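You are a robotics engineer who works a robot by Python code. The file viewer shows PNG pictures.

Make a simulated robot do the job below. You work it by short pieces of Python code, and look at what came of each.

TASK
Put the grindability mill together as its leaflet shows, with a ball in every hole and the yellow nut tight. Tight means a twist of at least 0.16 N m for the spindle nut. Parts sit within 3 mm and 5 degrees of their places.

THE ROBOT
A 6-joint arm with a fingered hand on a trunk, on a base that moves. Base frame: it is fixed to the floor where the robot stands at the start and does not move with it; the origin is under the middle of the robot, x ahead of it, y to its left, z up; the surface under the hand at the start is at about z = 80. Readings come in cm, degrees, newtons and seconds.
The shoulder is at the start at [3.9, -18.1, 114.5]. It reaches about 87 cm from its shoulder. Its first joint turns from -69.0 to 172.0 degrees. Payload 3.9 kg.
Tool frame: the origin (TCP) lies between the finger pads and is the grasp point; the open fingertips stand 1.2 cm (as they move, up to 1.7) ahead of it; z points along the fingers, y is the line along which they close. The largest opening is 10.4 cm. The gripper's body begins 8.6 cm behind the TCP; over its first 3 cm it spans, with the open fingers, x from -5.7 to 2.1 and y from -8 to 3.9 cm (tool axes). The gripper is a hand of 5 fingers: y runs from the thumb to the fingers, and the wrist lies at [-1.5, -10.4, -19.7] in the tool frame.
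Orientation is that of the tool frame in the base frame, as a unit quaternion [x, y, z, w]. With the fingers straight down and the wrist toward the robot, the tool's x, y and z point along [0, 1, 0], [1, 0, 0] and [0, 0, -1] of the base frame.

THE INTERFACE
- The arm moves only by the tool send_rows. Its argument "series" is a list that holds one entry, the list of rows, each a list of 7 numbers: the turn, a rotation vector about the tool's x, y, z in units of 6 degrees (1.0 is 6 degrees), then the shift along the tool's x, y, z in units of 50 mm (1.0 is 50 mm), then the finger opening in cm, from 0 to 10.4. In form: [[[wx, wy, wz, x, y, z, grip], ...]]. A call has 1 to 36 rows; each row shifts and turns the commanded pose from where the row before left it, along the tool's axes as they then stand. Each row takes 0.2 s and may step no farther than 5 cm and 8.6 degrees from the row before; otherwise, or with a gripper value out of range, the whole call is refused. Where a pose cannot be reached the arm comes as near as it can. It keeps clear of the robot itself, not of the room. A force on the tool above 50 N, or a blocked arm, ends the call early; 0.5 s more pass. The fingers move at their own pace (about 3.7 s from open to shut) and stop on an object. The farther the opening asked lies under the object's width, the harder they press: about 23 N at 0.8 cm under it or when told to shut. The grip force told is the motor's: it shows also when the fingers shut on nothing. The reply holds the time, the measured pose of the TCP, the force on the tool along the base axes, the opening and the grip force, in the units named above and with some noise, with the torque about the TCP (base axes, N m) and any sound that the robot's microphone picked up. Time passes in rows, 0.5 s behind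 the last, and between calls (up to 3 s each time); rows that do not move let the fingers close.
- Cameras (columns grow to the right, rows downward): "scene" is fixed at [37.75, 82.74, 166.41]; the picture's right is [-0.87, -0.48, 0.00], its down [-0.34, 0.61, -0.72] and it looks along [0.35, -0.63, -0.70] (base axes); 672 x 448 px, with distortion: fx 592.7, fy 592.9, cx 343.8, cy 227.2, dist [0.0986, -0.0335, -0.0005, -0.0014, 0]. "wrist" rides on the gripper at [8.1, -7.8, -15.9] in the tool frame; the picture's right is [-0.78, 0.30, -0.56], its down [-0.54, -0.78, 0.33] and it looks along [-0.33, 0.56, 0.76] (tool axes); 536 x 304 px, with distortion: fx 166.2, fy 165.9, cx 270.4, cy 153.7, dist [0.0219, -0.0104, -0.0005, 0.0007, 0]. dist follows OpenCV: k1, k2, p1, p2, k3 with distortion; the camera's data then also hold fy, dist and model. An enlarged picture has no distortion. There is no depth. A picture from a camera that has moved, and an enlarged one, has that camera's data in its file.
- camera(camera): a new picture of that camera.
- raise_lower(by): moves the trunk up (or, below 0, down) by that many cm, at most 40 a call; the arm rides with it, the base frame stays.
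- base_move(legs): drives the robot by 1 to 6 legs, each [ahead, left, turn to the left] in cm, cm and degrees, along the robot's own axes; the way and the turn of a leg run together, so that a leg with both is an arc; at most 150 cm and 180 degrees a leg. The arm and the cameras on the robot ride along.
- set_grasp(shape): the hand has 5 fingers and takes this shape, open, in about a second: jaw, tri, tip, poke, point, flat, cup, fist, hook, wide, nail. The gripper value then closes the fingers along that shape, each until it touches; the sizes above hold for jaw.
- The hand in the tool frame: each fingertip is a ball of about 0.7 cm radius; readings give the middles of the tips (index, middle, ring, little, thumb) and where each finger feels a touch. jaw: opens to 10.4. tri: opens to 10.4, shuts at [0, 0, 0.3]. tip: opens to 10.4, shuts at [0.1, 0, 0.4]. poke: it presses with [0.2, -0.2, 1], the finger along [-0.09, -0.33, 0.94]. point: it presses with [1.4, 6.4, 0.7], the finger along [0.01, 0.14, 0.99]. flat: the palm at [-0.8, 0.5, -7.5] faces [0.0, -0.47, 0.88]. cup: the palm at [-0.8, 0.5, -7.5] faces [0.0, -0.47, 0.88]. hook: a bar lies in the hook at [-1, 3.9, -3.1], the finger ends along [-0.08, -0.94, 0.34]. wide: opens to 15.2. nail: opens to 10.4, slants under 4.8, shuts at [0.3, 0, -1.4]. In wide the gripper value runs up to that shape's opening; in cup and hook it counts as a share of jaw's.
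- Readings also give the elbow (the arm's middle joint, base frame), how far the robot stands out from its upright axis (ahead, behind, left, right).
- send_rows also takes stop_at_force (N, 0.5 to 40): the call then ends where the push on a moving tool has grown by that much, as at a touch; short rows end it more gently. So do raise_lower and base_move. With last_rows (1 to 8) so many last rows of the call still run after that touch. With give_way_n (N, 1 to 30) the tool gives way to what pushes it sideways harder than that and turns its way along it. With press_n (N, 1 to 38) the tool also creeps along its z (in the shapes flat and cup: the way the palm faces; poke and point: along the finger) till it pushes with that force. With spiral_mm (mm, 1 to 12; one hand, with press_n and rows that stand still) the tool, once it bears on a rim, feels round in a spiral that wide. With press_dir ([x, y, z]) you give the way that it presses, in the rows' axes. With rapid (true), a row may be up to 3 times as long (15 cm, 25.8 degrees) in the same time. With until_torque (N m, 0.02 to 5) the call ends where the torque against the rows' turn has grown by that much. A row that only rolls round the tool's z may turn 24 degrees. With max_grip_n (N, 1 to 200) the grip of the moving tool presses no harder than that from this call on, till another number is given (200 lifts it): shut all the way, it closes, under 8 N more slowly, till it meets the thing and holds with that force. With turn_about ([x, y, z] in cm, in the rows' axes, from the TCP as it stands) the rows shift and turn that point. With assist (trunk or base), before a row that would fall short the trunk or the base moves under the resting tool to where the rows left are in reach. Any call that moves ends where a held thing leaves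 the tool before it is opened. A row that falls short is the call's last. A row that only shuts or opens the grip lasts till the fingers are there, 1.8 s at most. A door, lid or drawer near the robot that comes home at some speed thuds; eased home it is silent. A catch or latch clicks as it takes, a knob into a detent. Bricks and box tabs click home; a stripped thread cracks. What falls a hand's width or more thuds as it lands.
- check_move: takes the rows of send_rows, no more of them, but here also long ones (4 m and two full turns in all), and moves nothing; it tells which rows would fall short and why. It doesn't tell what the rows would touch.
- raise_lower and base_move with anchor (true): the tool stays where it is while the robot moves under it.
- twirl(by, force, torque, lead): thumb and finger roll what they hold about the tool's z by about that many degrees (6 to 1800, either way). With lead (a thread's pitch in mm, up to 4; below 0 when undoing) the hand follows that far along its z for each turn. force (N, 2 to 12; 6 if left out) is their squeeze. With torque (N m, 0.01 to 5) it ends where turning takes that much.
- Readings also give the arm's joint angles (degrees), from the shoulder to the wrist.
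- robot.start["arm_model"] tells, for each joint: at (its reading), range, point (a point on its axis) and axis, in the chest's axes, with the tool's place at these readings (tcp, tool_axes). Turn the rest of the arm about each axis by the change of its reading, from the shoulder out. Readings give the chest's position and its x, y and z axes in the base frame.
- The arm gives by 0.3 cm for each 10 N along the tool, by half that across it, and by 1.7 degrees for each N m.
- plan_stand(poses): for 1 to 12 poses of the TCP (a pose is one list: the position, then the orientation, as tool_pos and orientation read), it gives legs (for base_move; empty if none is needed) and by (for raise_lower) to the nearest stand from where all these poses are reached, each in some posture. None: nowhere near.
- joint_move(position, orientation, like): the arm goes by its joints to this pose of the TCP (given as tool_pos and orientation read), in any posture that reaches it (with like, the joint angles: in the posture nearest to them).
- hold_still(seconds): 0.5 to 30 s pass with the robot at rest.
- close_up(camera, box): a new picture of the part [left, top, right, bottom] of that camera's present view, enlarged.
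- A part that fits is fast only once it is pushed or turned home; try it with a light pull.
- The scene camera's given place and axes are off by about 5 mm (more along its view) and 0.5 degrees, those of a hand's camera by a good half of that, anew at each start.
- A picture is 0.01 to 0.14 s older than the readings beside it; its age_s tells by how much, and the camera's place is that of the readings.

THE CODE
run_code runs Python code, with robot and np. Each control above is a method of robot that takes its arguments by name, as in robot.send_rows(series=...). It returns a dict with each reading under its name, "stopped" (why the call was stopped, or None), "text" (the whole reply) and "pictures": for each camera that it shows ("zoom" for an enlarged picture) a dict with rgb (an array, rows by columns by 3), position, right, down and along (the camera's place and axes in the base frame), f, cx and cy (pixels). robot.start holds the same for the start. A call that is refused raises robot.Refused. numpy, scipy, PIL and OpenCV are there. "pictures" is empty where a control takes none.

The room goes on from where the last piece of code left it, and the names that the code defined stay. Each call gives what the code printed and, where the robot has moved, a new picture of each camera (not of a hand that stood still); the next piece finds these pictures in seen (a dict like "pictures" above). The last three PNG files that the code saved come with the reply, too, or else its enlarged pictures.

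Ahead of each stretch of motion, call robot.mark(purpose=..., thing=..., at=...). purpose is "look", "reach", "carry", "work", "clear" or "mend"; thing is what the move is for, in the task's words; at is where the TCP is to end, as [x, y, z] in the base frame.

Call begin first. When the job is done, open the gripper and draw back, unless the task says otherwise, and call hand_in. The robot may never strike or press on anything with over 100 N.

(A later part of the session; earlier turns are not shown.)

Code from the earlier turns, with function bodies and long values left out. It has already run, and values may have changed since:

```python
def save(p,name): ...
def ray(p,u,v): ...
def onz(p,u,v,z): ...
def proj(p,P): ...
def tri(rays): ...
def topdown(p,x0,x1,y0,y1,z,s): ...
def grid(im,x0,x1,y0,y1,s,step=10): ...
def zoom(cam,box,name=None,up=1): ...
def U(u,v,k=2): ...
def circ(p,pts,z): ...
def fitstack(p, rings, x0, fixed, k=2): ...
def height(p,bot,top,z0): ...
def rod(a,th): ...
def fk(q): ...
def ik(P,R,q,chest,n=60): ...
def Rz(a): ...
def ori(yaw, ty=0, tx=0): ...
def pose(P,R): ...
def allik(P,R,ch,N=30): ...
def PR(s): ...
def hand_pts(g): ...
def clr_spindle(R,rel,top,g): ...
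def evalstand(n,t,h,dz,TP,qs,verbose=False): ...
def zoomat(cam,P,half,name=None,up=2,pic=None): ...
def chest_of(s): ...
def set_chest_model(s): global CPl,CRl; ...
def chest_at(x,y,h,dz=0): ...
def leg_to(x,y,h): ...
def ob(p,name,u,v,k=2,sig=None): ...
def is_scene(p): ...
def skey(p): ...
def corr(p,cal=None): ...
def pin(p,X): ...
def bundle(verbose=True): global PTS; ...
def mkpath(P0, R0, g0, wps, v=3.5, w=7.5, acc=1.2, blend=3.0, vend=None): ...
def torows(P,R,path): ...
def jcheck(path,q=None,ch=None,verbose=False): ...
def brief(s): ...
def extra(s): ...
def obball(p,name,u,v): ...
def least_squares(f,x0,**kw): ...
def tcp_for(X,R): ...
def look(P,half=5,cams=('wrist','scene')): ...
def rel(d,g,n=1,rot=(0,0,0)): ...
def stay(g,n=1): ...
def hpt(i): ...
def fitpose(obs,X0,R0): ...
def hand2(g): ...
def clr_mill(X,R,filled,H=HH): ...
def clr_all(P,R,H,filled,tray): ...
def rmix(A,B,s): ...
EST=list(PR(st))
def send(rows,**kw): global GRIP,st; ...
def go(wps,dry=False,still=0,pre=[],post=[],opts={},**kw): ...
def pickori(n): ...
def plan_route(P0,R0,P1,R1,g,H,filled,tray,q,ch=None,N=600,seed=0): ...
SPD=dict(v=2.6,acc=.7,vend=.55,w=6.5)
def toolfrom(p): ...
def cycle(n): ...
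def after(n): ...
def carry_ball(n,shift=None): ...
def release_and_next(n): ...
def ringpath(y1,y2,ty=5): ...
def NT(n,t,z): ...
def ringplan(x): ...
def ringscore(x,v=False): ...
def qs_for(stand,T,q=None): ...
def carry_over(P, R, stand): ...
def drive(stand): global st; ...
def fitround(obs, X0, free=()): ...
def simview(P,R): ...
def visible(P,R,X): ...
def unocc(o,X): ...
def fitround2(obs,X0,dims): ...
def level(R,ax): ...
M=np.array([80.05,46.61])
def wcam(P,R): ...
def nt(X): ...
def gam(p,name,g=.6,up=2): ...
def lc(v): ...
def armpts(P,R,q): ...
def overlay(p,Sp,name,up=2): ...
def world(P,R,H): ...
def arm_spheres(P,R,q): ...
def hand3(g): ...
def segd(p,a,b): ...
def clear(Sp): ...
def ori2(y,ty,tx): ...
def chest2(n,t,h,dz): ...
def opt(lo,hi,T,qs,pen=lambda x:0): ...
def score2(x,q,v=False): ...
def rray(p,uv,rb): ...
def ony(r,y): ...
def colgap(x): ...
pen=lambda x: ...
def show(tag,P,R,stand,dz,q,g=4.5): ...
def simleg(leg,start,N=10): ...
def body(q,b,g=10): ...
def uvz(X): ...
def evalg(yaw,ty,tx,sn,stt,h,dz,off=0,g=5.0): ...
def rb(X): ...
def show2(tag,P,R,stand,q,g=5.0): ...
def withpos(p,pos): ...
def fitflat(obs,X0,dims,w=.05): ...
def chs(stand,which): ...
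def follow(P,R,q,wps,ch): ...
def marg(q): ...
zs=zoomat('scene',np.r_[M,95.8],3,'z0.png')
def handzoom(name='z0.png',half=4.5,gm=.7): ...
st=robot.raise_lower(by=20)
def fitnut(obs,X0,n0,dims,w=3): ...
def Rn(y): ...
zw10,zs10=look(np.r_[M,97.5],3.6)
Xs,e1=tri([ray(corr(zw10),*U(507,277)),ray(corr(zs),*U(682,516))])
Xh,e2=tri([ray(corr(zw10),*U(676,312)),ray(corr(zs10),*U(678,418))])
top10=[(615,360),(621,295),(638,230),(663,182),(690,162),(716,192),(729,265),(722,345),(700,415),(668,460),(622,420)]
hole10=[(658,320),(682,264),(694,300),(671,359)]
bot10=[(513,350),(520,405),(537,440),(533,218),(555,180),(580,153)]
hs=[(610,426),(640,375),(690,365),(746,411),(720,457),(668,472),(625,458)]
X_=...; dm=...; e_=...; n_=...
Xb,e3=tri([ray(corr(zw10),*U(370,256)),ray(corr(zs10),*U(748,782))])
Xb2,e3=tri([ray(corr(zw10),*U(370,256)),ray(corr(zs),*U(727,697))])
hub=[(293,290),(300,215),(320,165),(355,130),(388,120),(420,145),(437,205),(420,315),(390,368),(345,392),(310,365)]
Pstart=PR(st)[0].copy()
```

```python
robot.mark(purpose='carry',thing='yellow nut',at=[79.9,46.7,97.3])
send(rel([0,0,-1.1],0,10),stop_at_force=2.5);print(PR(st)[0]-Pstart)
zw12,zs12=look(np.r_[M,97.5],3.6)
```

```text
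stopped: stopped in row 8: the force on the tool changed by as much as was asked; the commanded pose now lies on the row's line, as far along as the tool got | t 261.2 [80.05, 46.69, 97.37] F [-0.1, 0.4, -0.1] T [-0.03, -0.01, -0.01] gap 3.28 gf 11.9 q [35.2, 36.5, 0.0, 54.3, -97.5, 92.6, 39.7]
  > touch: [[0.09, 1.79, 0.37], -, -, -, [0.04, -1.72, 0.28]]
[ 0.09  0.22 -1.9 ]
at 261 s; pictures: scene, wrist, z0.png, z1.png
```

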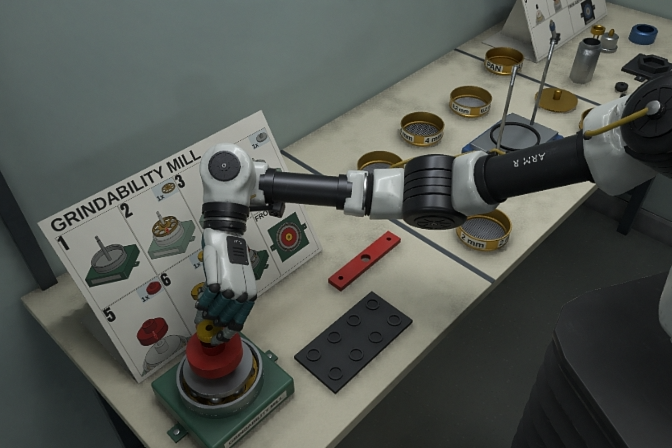

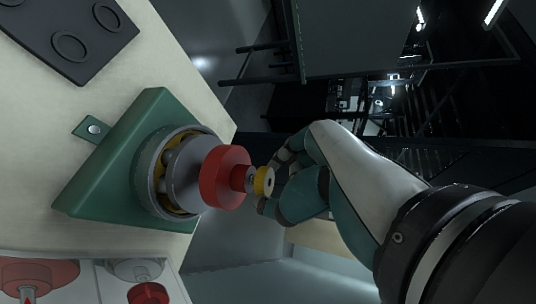

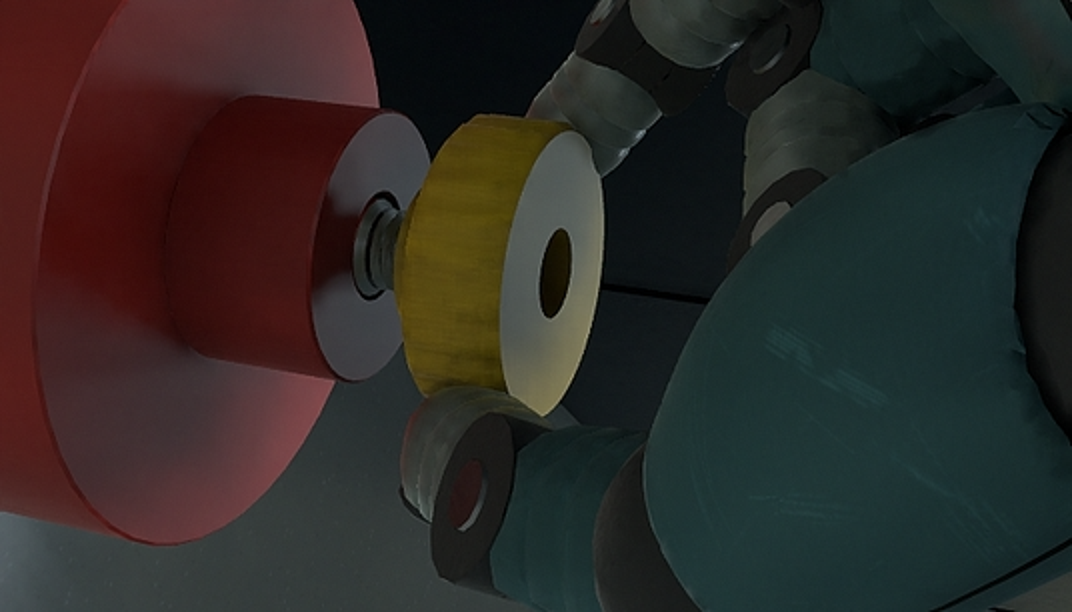

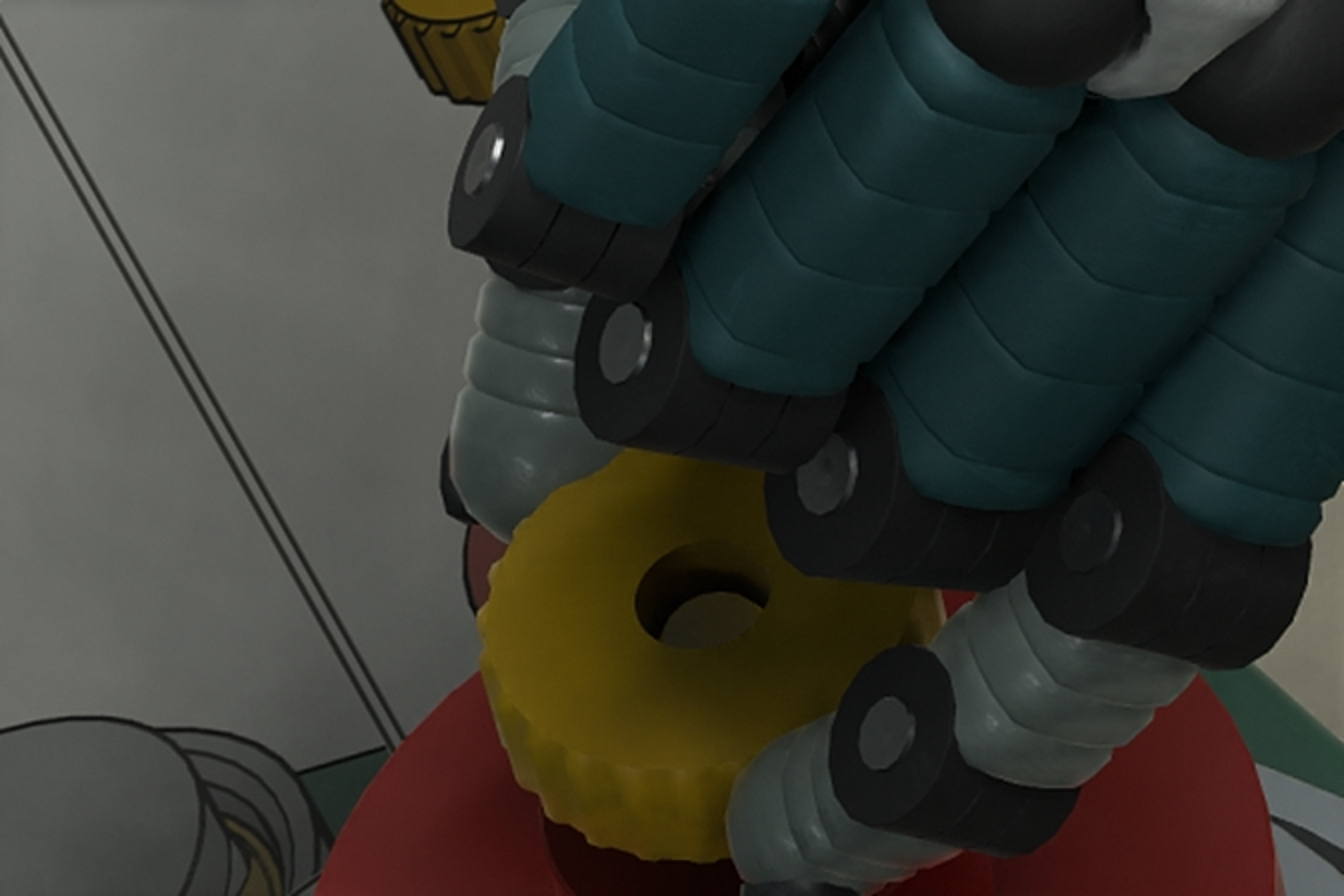

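```python
Xh2,e2=tri([ray(corr(zw12),*U(555.5,273)),ray(corr(zs12),*U(703,596))]);Xb3,e3=tri([ray(corr(zw12),*U(378,246)),ray(corr(zs),*U(727,697))]);print(Xh2,Xb3,Xh2-Xb3)
CN=np.array([79.92,46.7,97.08]);RV=ori2(100,0,0)
Pa,Ra=EST;c_tool=Ra.T@(CN-Pa);print(c_tool)
NV=np.array([.03,0,.3])
wp=[]
for s_ in np.linspace(0,1,7)[1:]:
    R_=ori2(156+(100-156)*s_,-40*(1-s_),-1*(1-s_));wp.append((CN-R_@(c_tool*(1-s_)+NV*s_),R_,4.8,1))
path=mkpath(Pa,Ra,4.8,wp,**SPD);print(jcheck(path))
robot.mark(purpose='reach',thing='yellow nut',at=[float(a_) for a_ in wp[-1][0]])
send(stay(4.8,1)+torows(Pa,Ra,path));print(wp[-1][0],st['fingertips'],st['orientation'])
zw13,zs13=look(np.r_[M,97.0],4.2)
```

```text
[79.72 46.89 97.78] [79.7  46.93 95.39] [ 0.02 -0.04  2.39]
[0.22 0.12 0.2 ]
{'n': 15, 'err': 0.01, 'dq': 8, 'margin': 23, 'elz': 109, 'q6': 88, 'q': array([  40.,   34.,    0.,   59., -119.,   89.,  112.])}
stopped: None | t 265.5 [79.73, 46.9, 97.36] F [-0.7, 0.0, -0.5] T [-0.04, 0.04, 0.01] gap 4.71 gf 0.0 q [39.4, 34.0, 0.0, 60.8, -119.4, 89.2, 113.5]
[79.95 46.71 97.38] [[-0.05, 3.12, 0.4], [-0.86, -0.42, -4.79], [-2.49, -0.68, -5.62], [-3.72, -0.9, -6.19], [0.01, -3.23, 0.33]] [-0.088, 0.996, -0.003, 0.002]
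at 265 s; pictures: scene, wrist, z0.png, z1.png
```

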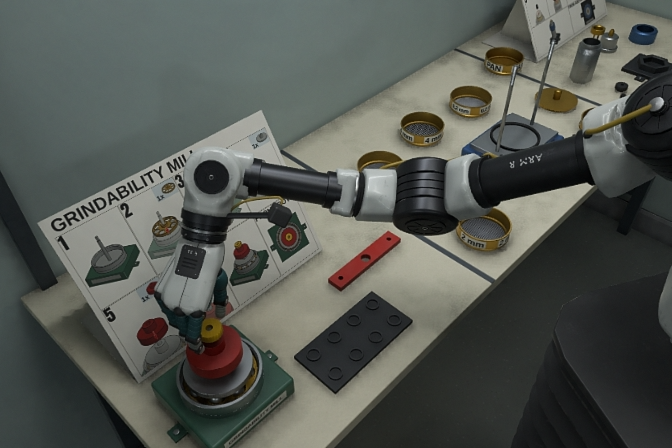

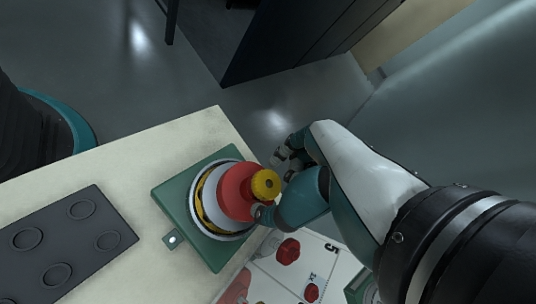

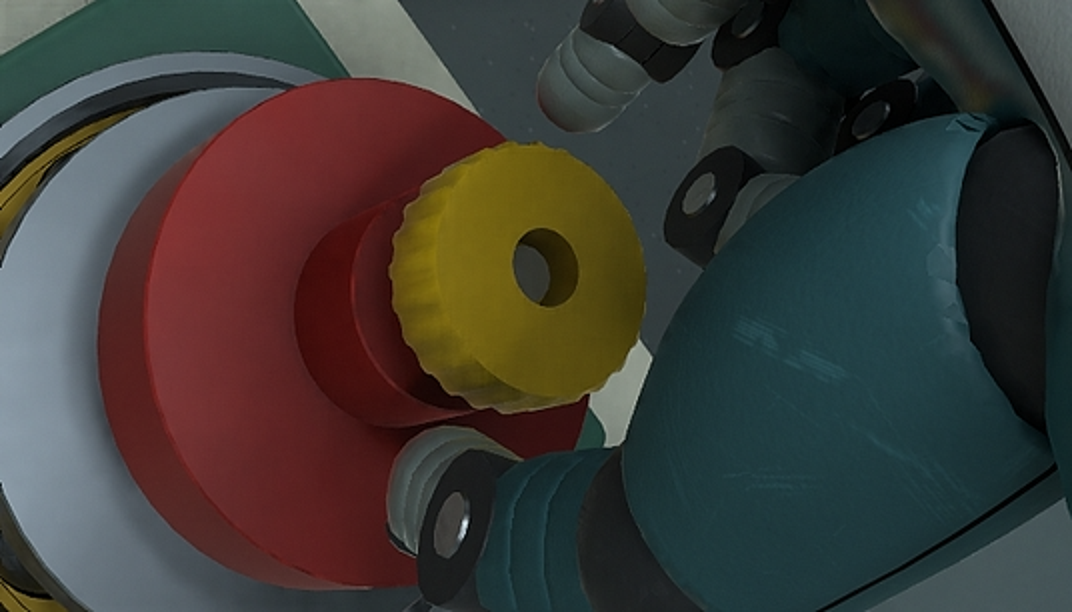

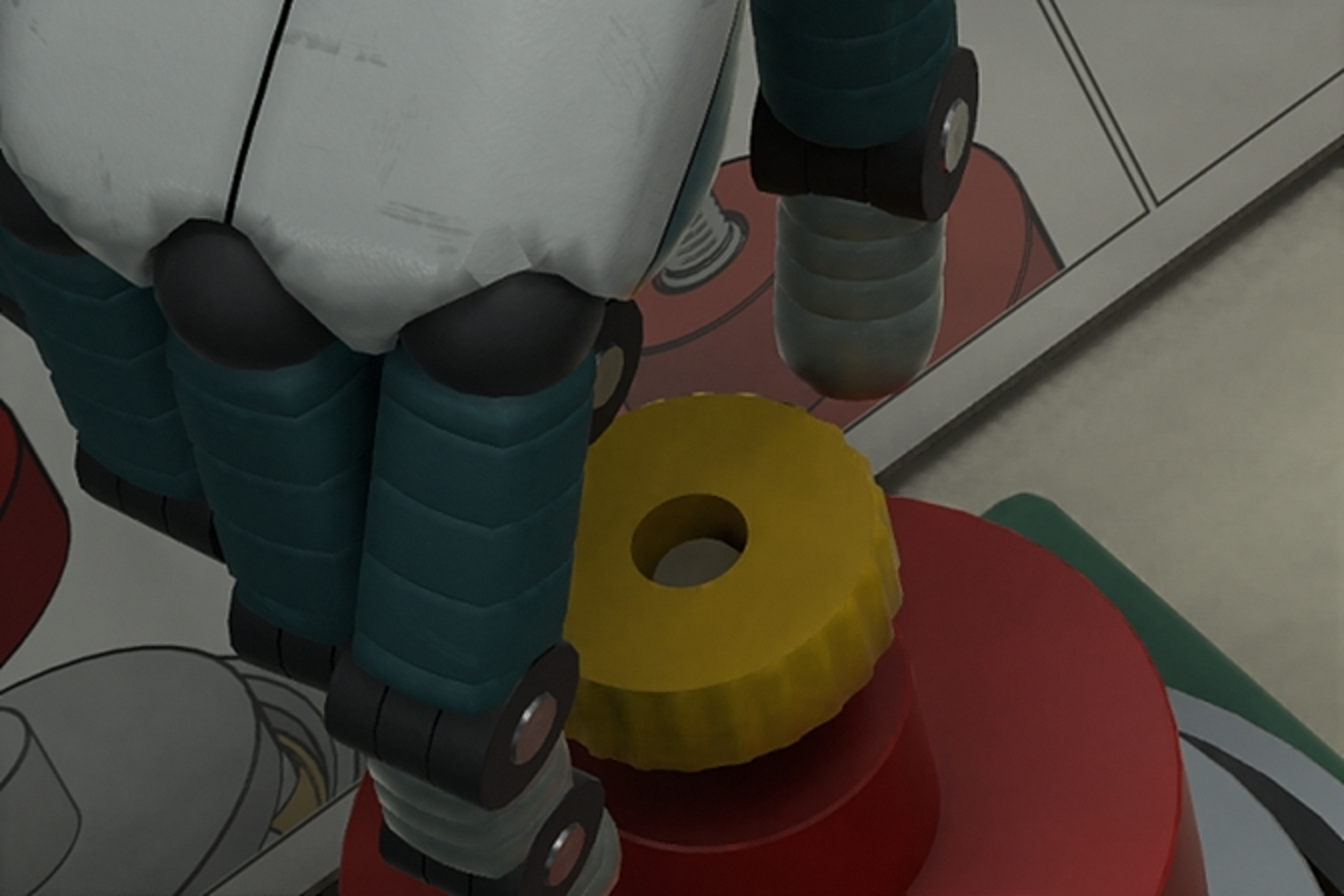

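```python
Xh3,e2=tri([ray(corr(zw13),*U(546,267)),ray(corr(zs13),*U(689.5,541))]);print(Xh3,e2)
Pt,Rt=toolfrom(zw13);print(Pt,PR(st)[0],'nut top in tool',Rt.T@(Xh3-Pt))
top13=[(438,250),(447,195),(480,158),(530,146),(590,172),(632,225),(645,290),(630,350),(590,392),(550,396),(495,375),(455,325)]
for r_ in (1.67,1.70,1.72):
    X_,dm,e_=fitflat([(zw13,'r',0,top13),(zw13,'h',0,[(512,262),(541,227),(579,272),(550,307)])],Xh3,dict(r=r_,h=.53),w=3);print(r_,X_,Rt.T@(X_-Pt),round(e_,2))
ft=np.array(st['fingertips']);F_=Pt+ft[[0,4]]@Rt.T
print(proj(corr(zw13),F_)*2+.5,proj(corr(zs13),F_)*2+.5)
print(onz(corr(zs13),*U(859,317),F_[1,2]),onz(corr(zw13),*U(582,88),F_[0,2]),F_)
```

```text
[79.82 46.82 97.66] [np.float64(0.01886255908043005), np.float64(0.018862559080423575)]
[79.68 46.81 97.31] [79.73 46.9  97.36] nut top in tool [-0.14 -0.02 -0.34]
1.67 [79.8  46.76 97.76] [-0.1  -0.07 -0.44] 0.05
1.7 [79.91 46.91 97.49] [-0.24  0.06 -0.18] 0.05
1.72 [79.98 47.01 97.32] [-0.33  0.15 -0.  ] 0.05
[[575.03  89.84]
 [428.63 498.03]] [[545.71 859.43]
 [871.7  325.72]]
[80.42 43.6  97.01] [79.26 50.   96.89] [[79.18 49.89 96.89]
 [80.25 43.63 97.01]]
at 265 s; pictures: none, as the robot has not moved
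```

```python
robot.mark(purpose='work',thing='yellow nut',at=[79.75,46.85,96.8])
st=robot.twirl(by=360,force=6,torque=0.24,lead=1.5);print(st['text']);EST[:]=PR(st)
zw14,zs14=look(np.r_[M,97.0],4.2)
```

```text
clock: 288.4
tool_pos: [79.95, 46.82, 97.18]
orientation: [-0.088, 0.996, -0.003, 0.001]
wrist_force: [-0.1, 0.5, 0.1]
mean force: [0.65, 0.69, 0.01]
ft_torque: [-0.03, 0.0, 0.0]
finger_gap: 3.33
grasp_force: 0.1
shape: tip
fingertips: [[0.71, 2.39, 0.35], [-0.84, -0.36, -5.09], [-2.54, -0.75, -5.79], [-3.69, -0.85, -6.53], [-0.82, -2.56, 0.27]]
joint angles: [39.4, 34.0, 0.0, 60.6, -119.4, 89.0, 113.4]
elbow: [59.05, 19.11, 109.76]
trunk travel left (down, up): [-39.4, 6.3]
robot x, y, heading: [18.15, 29.7, 46.1]
stands out: [61.5, 32.3, 28.4, 52.2]
chest position: [16.79, 27.43, 129.15]
chest axes: [[0.6917, 0.722, -0.0129], [-0.7221, 0.6918, 0.0034], [0.0114, 0.007, 0.9999]]
fingers rolled: 361.0
strokes: 10
at 289 s; pictures: scene, wrist, z0.png, z1.png
```

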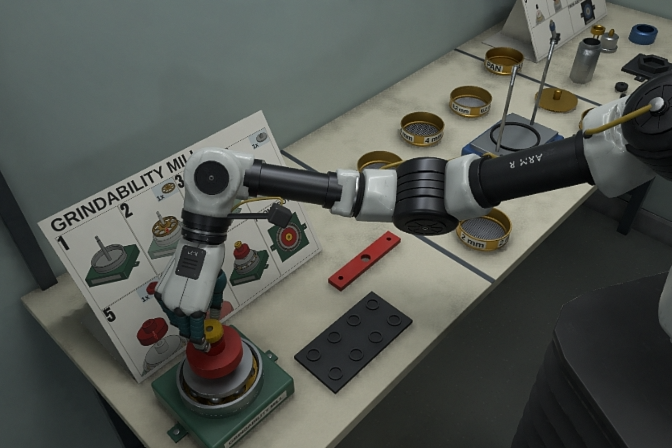

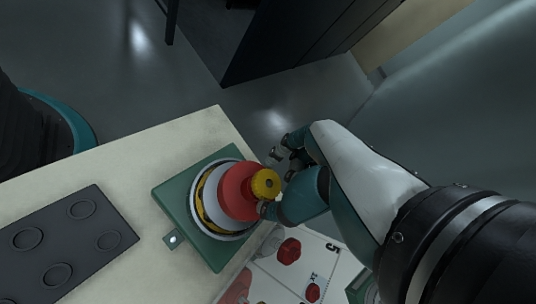

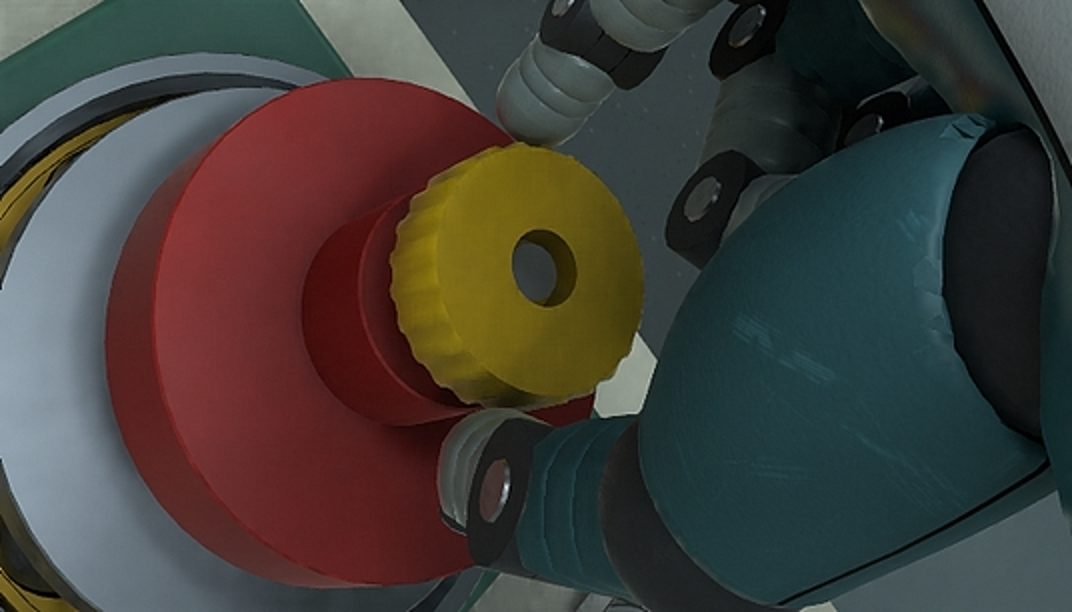

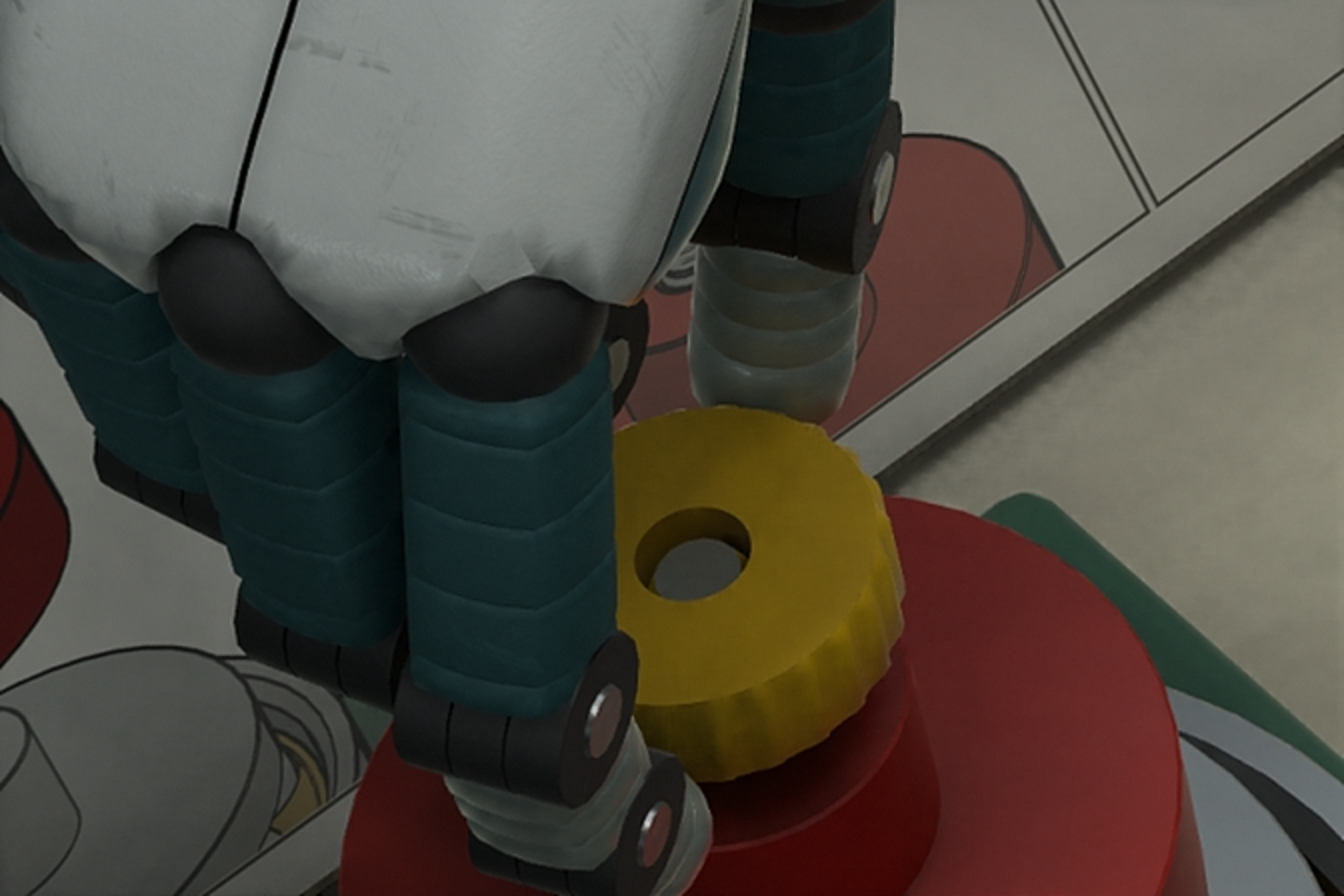

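```python
def nutz(p,uv):
    zs_=np.linspace(96,99,601);C=proj(corr(p),np.c_[np.tile(Xh3[:2],(601,1)),zs_]);return zs_[np.argmin(np.linalg.norm(C-U(*uv),axis=1))]
print(nutz(zs13,(689.5,541)),nutz(zs14,(693,554.5)),'spindle top',nutz(zs,(682,516)))
robot.mark(purpose='work',thing='yellow nut',at=[79.8,46.85,96.8])
st=robot.twirl(by=1080,force=7,torque=0.24,lead=1.7);print(st['text']);EST[:]=PR(st)
zw15,zs15=look(np.r_[M,97.0],4.2)
```

```text
97.635 97.43 spindle top 97.15
clock: 370.6
tool_pos: [80.45, 45.56, 96.68]
orientation: [0.228, 0.974, 0.004, -0.005]
wrist_force: [0.2, -0.4, -0.3]
mean force: [0.48, -0.86, 0.2]
ft_torque: [0.03, 0.01, 0.0]
finger_gap: 6.05
grasp_force: 0.1
shape: tip
fingertips: [[-0.2, 3.75, 0.41], [-0.9, -0.46, -4.73], [-2.43, -0.65, -5.58], [-3.58, -0.92, -6.34], [-0.02, -3.81, 0.29]]
joint angles: [27.8, 38.8, 0.0, 79.5, -128.5, 74.7, 156.3]
elbow: [57.15, 14.21, 107.54]
trunk travel left (down, up): [-39.4, 6.3]
robot x, y, heading: [18.15, 29.7, 46.1]
stands out: [60.0, 32.3, 28.4, 49.2]
chest position: [16.76, 27.4, 129.15]
chest axes: [[0.6918, 0.722, -0.0126], [-0.722, 0.6918, 0.0034], [0.0112, 0.0067, 0.9999]]
fingers rolled: 850.0
strokes: 23
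at 371 s; pictures: scene, wrist, z0.png, z1.png
```

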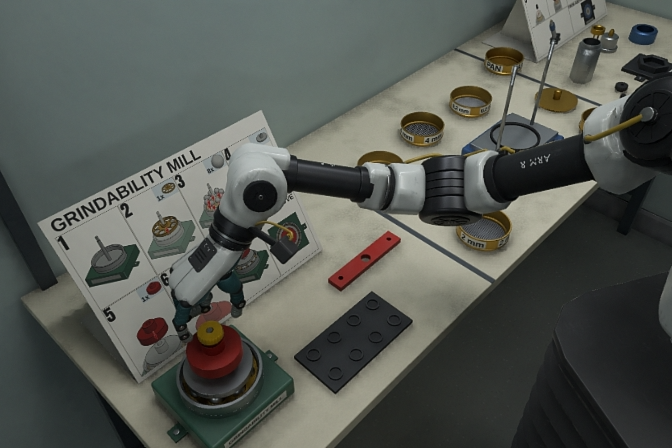

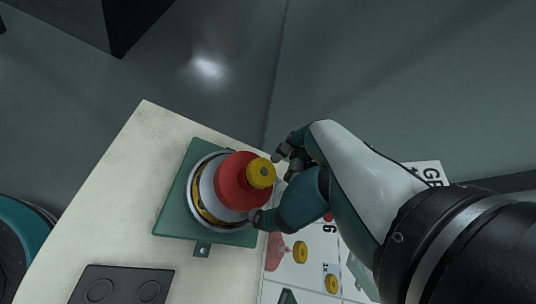

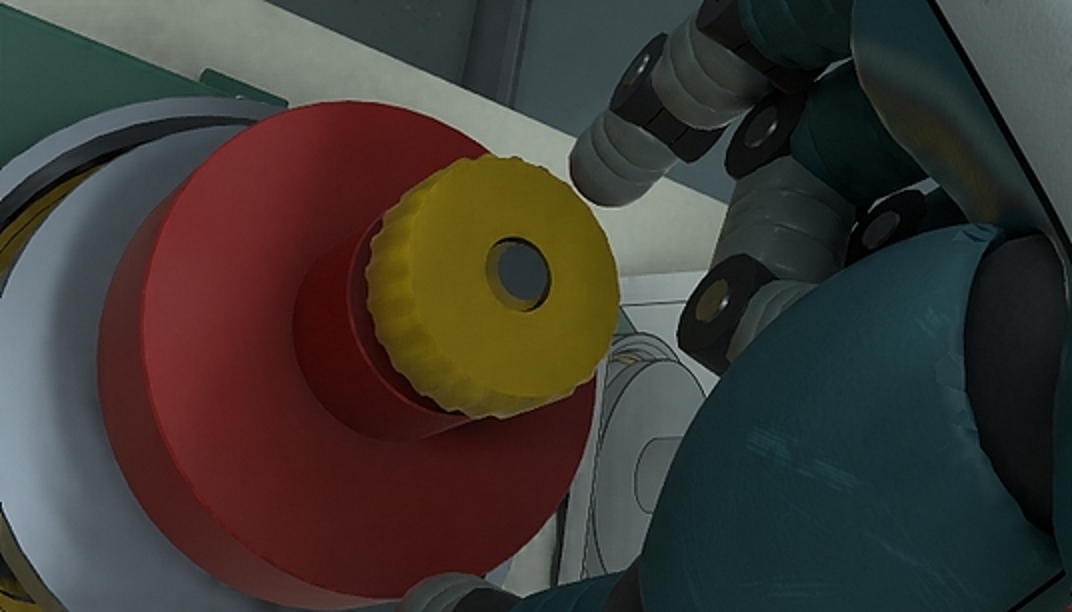

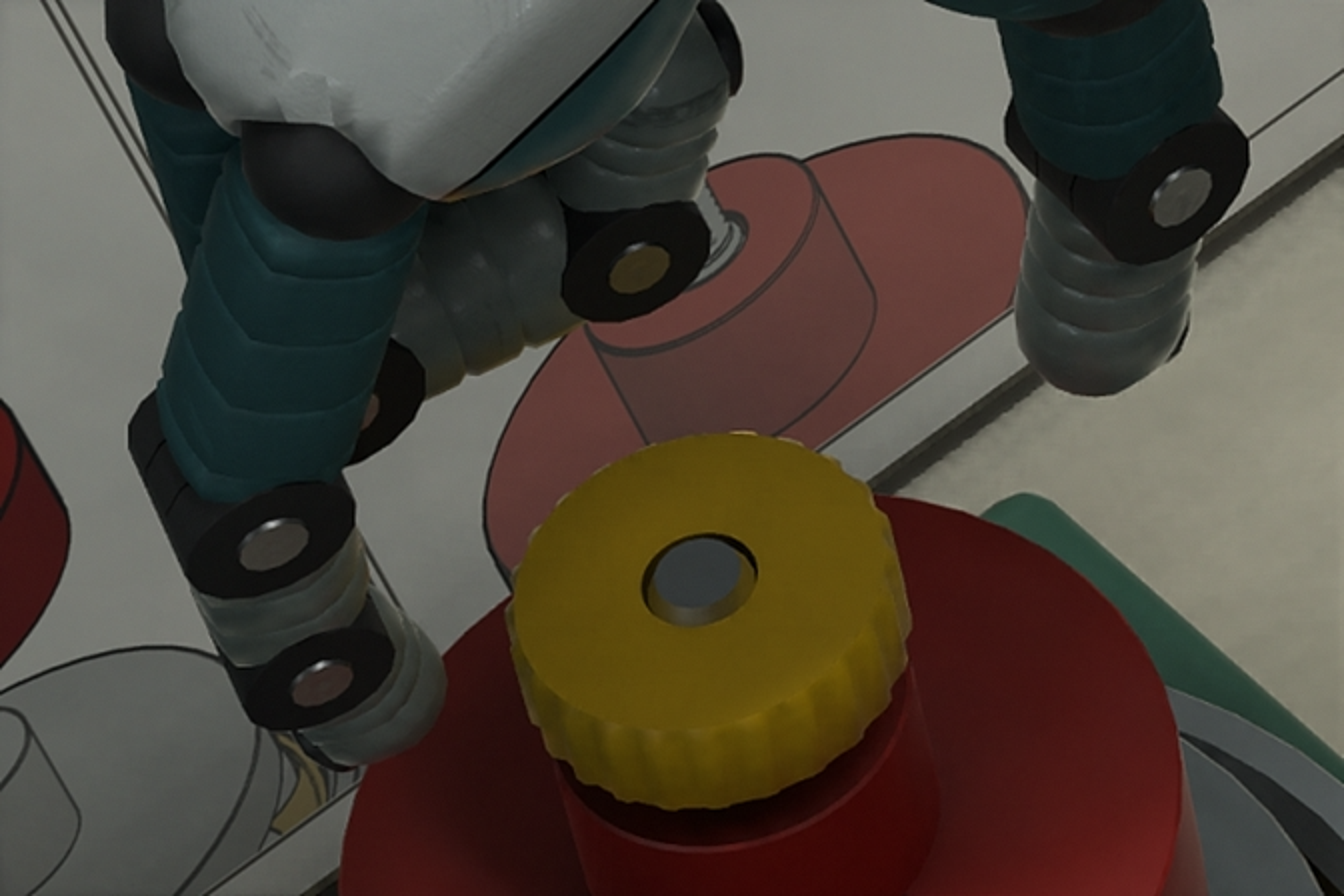

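```python
print({k:v for k,v in st.items() if k not in('text','pictures')});print(nutz(zs15,(700,580)))
```

```text
{'stopped': None, 'clock': 370.6, 'tool_pos': [80.45, 45.56, 96.68], 'orientation': [0.228, 0.974, 0.004, -0.005], 'wrist_force': [0.2, -0.4, -0.3], 'mean force': [0.48, -0.86, 0.2], 'ft_torque': [0.03, 0.01, 0.0], 'finger_gap': 6.05, 'grasp_force': 0.1, 'shape': 'tip', 'fingertips': [[-0.2, 3.75, 0.41], [-0.9, -0.46, -4.73], [-2.43, -0.65, -5.58], [-3.58, -0.92, -6.34], [-0.02, -3.81, 0.29]], 'joint angles': [27.8, 38.8, 0.0, 79.5, -128.5, 74.7, 156.3], 'elbow': [57.15, 14.21, 107.54], 'trunk travel left (down, up)': [-39.4, 6.3], 'robot x, y, heading': [18.15, 29.7, 46.1], 'stands out': [60.0, 32.3, 28.4, 49.2], 'chest position': [16.76, 27.4, 129.15], 'chest axes': [[0.6918, 0.722, -0.0126], [-0.722, 0.6918, 0.0034], [0.0112, 0.0067, 0.9999]], 'fingers rolled': 850.0, 'strokes': 23}
97.035
at 371 s; pictures: none, as the robot has not moved
```

```python
GRIP=6.0;RV=ori2(95,0,0);PV=np.array([79.82,46.82,96.72])
robot.mark(purpose='reach',thing='yellow nut',at=[float(a_) for a_ in PV])
go([(PV,ori2(78,0,0),5.6,1),(PV,RV,4.4)],**SPD)
zw16,zs16=look(np.r_[M,97.0],4.2);print(st['fingertips'],toolfrom(zw16)[0])
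```

```text
stopped: None | t 372.8 [79.88, 46.74, 96.94] F [0.5, 0.2, 0.1] T [-0.02, 0.01, -0.06] gap 4.36 gf 0.1 q [37.3, 34.5, 0.0, 63.3, -119.9, 86.1, 119.1]
  miss [ 0.06 -0.08  0.22] [-0.34 -0.01 -0.3 ]
[[-0.03, 2.89, 0.41], [-0.9, -0.46, -4.73], [-2.43, -0.76, -5.41], [-3.7, -0.83, -6.05], [0.07, -3.01, 0.41]] [79.9  46.84 96.78]
at 373 s; pictures: scene, wrist, z0.png, z1.png
```

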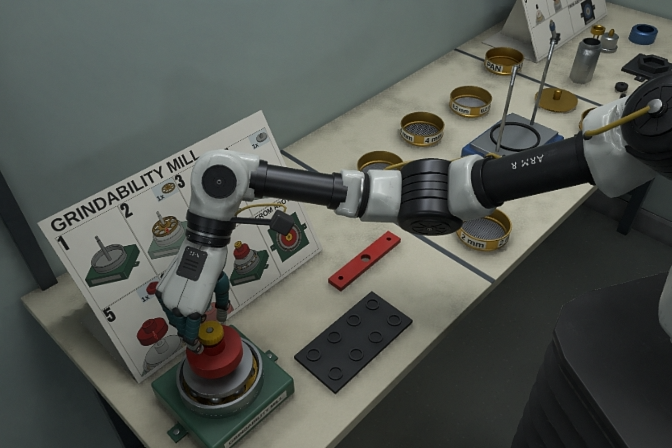

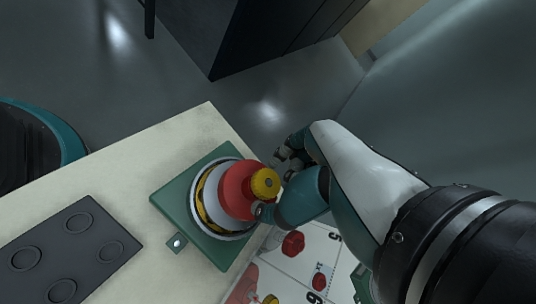

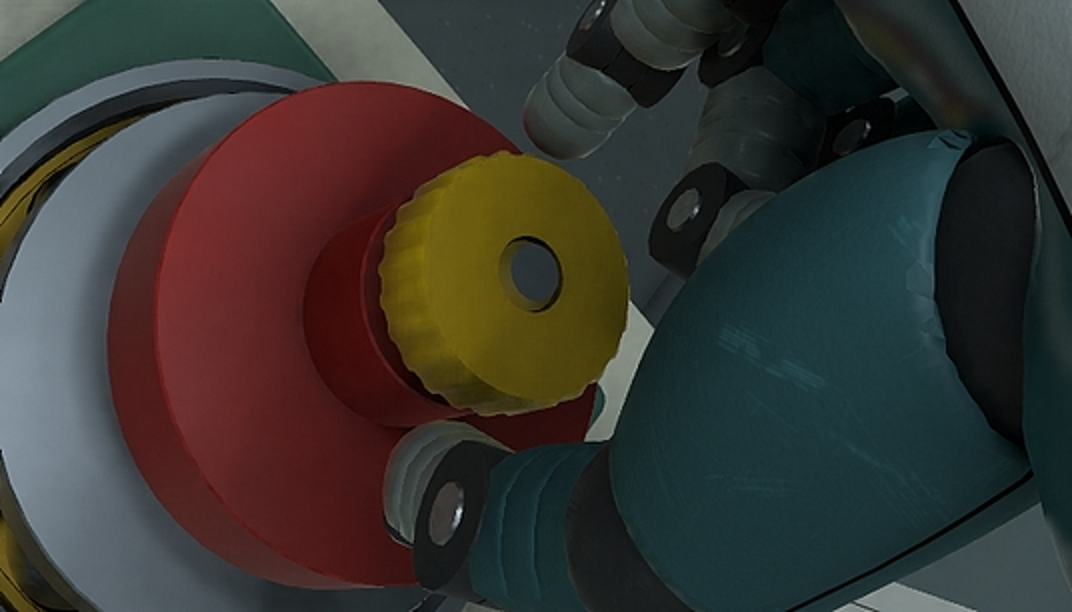

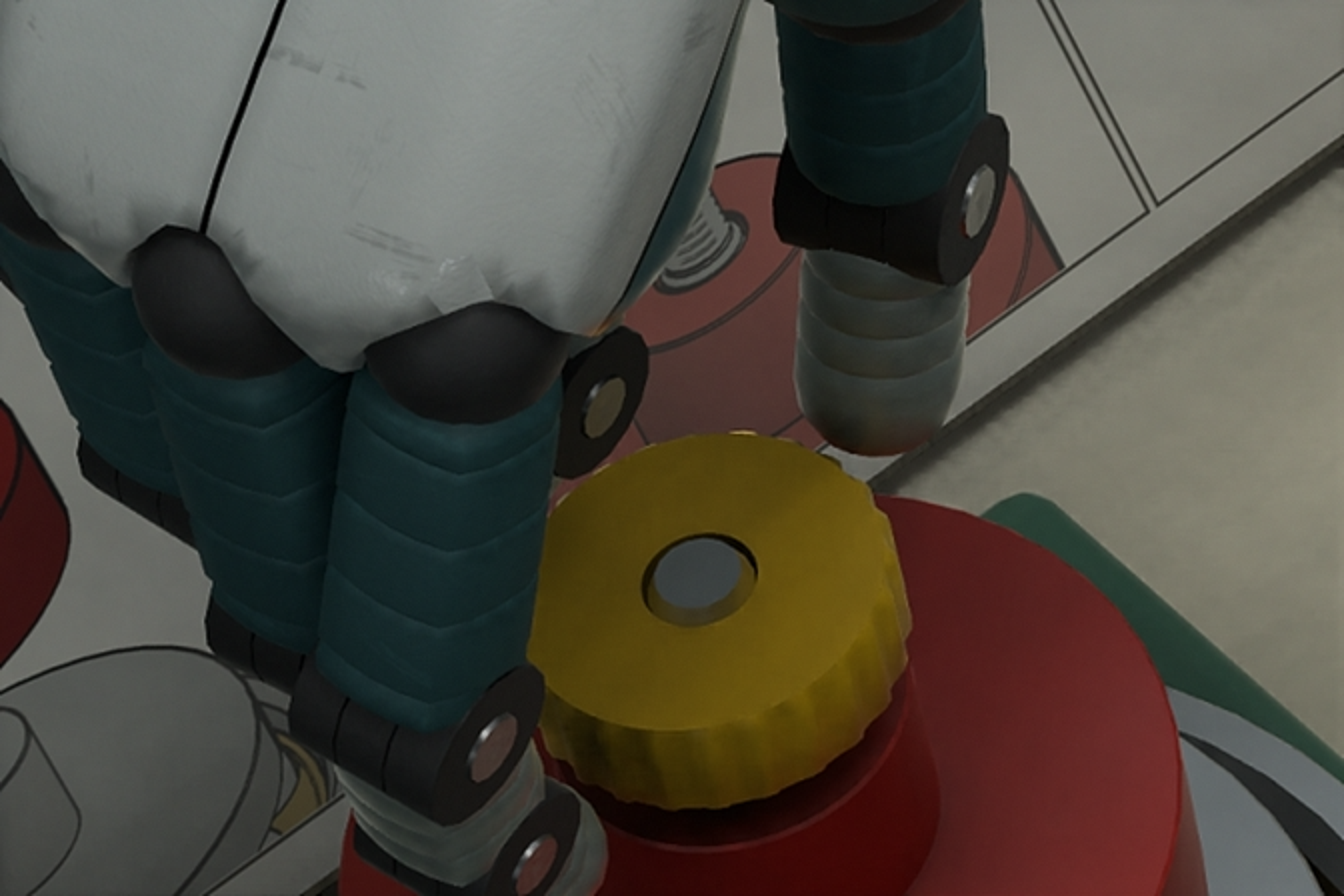

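```python
robot.mark(purpose='work',thing='yellow nut',at=[float(a_) for a_ in PV])
send(stay(0,3),max_grip_n=22);print(st['fingertips'])
zs17=zoomat('scene',np.r_[M,96.3],2.4,'z0.png')
def yaw_of(s): R=PR(s)[1];return round(float(np.degrees(np.arctan2(R[1,1],R[0,1]))),1)
print(yaw_of(st))
send([[0,0,1.5/6,0,0,0,0]]*20,until_torque=0.22);print(yaw_of(st),st['fingertips'])
zs18=zoomat('scene',np.r_[M,96.3],2.4,'z1.png')
```

```text
stopped: None | t 374.7 [78.82, 46.55, 96.73] F [-19.4, -6.8, -0.5] T [-0.05, 0.03, 0.3] gap 2.45 gf 22.6 q [36.7, 34.4, 0.0, 63.7, -119.4, 86.8, 119.1]
  > mean force: [-4.15, -2.1, 0.07]
  > touch: [[0.19, 1.26, 0.25], -, -, -, [-0.59, -1.59, 0.16]]
[[0.44, 1.58, 0.28], [-0.79, -0.39, -5.65], [-2.35, -0.64, -6.45], [-3.62, -0.65, -7.01], [-0.59, -1.96, 0.28]]
95.4
stopped: None | t 379.2 [78.82, 47.97, 96.93] F [-18.8, 19.8, -0.6] T [0.05, 0.09, 0.19] gap 0.53 gf 22.0 q [28.8, 36.0, 0.0, 80.1, -130.2, 76.0, 155.6]
  > touch: [[0.09, 0.67, 0.32], -, -, -, -]
65.6 [[0.18, 0.9, 0.34], [-0.88, -0.32, -4.98], [-2.5, -0.74, -5.83], [-3.49, -0.7, -6.44], [0.92, 0.43, -0.17]]
at 379 s; pictures: scene, wrist, z0.png, z1.png
```

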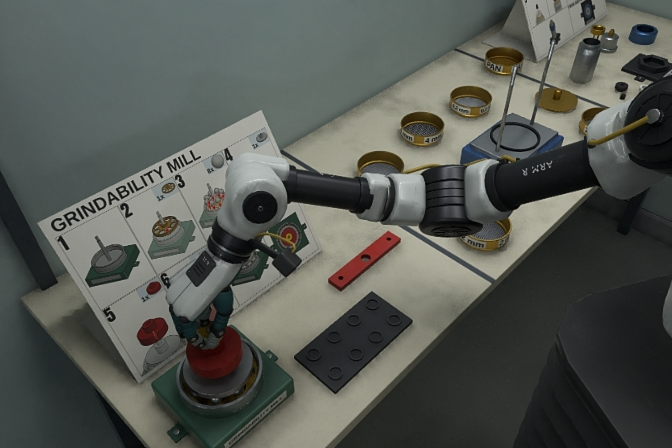

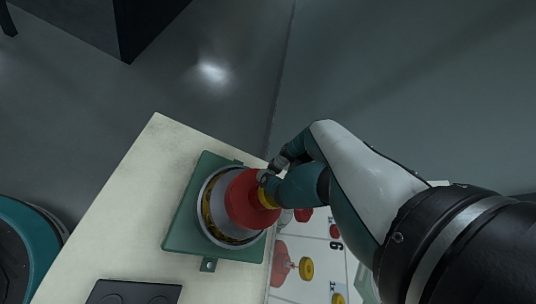

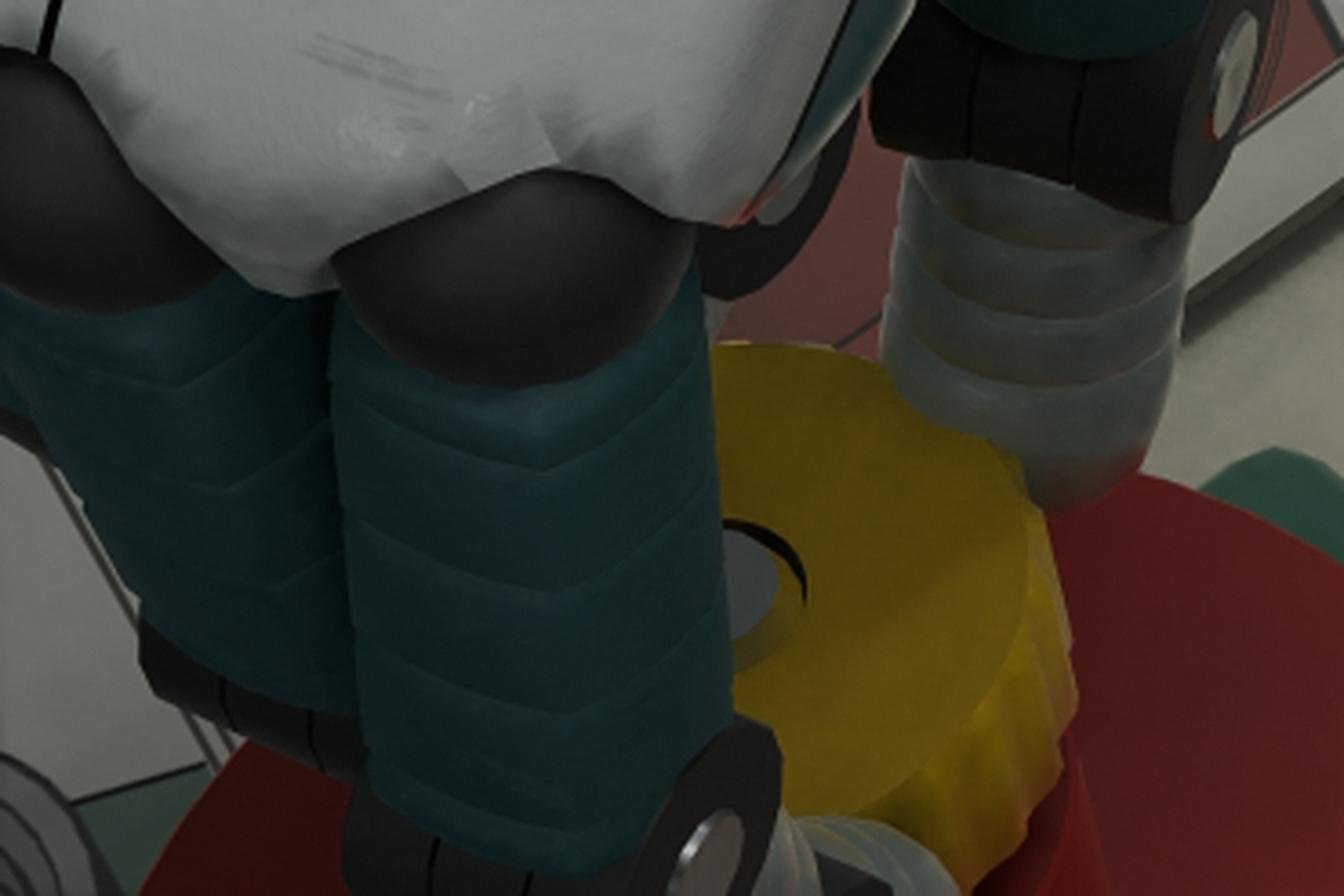

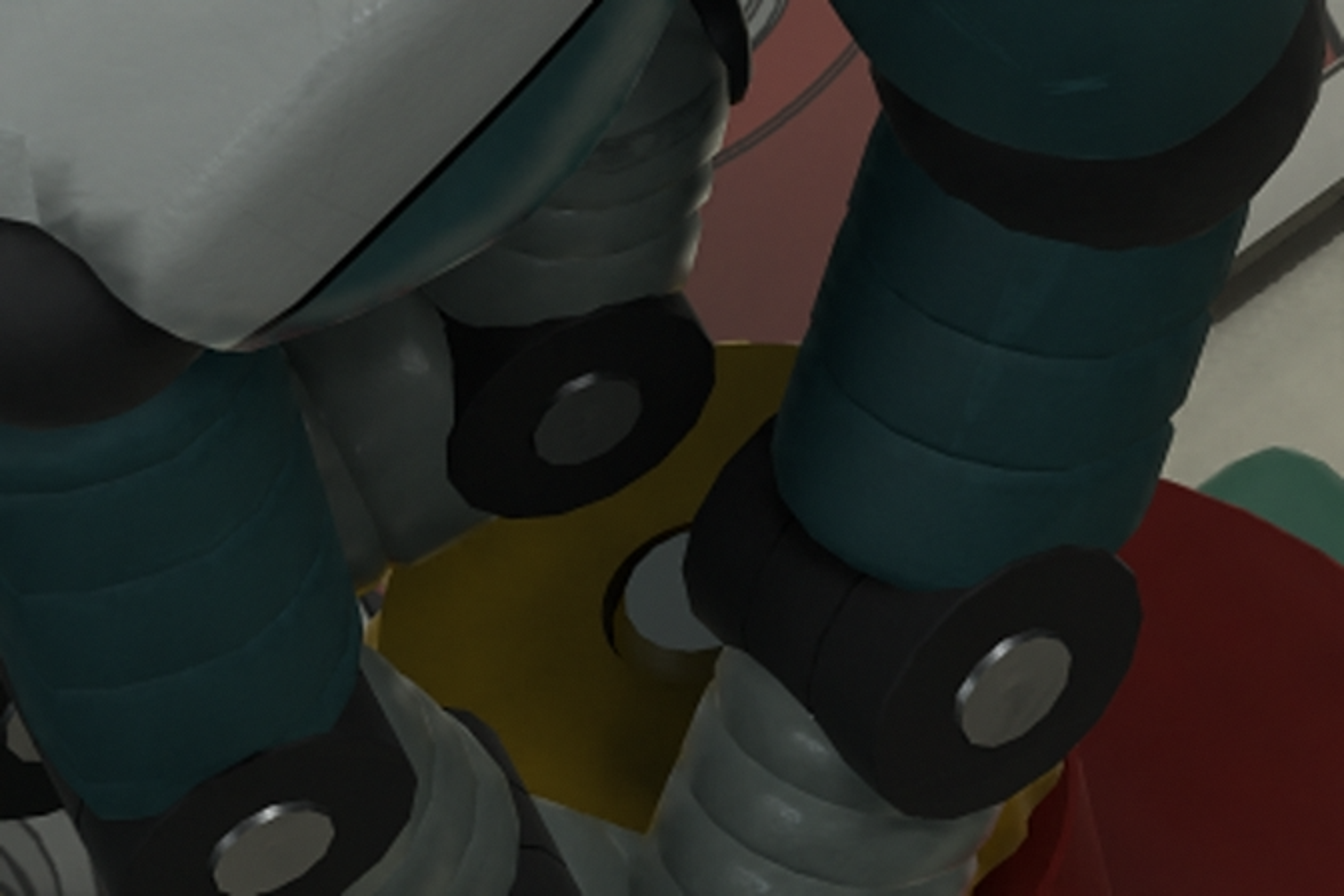

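```python
robot.mark(purpose='mend',thing='yellow nut',at=[78.2,48.6,96.9])
send(rel([-1.6,1.75,0],0,4),max_grip_n=8);print(st['fingertips'])
zs19=zoomat('scene',np.r_[M,96.3],2.4,'z1.png');zw19=zoomat('wrist',np.r_[M,96.5],4.2,'z0.png')
```

```text
stopped: stopped in row 4: the held thing left the tool; the commanded pose is now the measured one | t 380.6 [78.35, 48.54, 96.74] F [0.0, -0.1, -0.5] T [-0.01, 0.03, 0.02] gap 0.0 gf 8.7 q [28.9, 34.0, 0.0, 82.4, -134.2, 77.4, 157.8]
[[0.17, 0.71, 0.41], [-0.71, -0.39, -5.28], [-2.37, -0.73, -6.01], [-3.53, -0.78, -6.46], [0.44, -0.29, 0.27]]
at 381 s; pictures: scene, wrist, z1.png, z0.png
```

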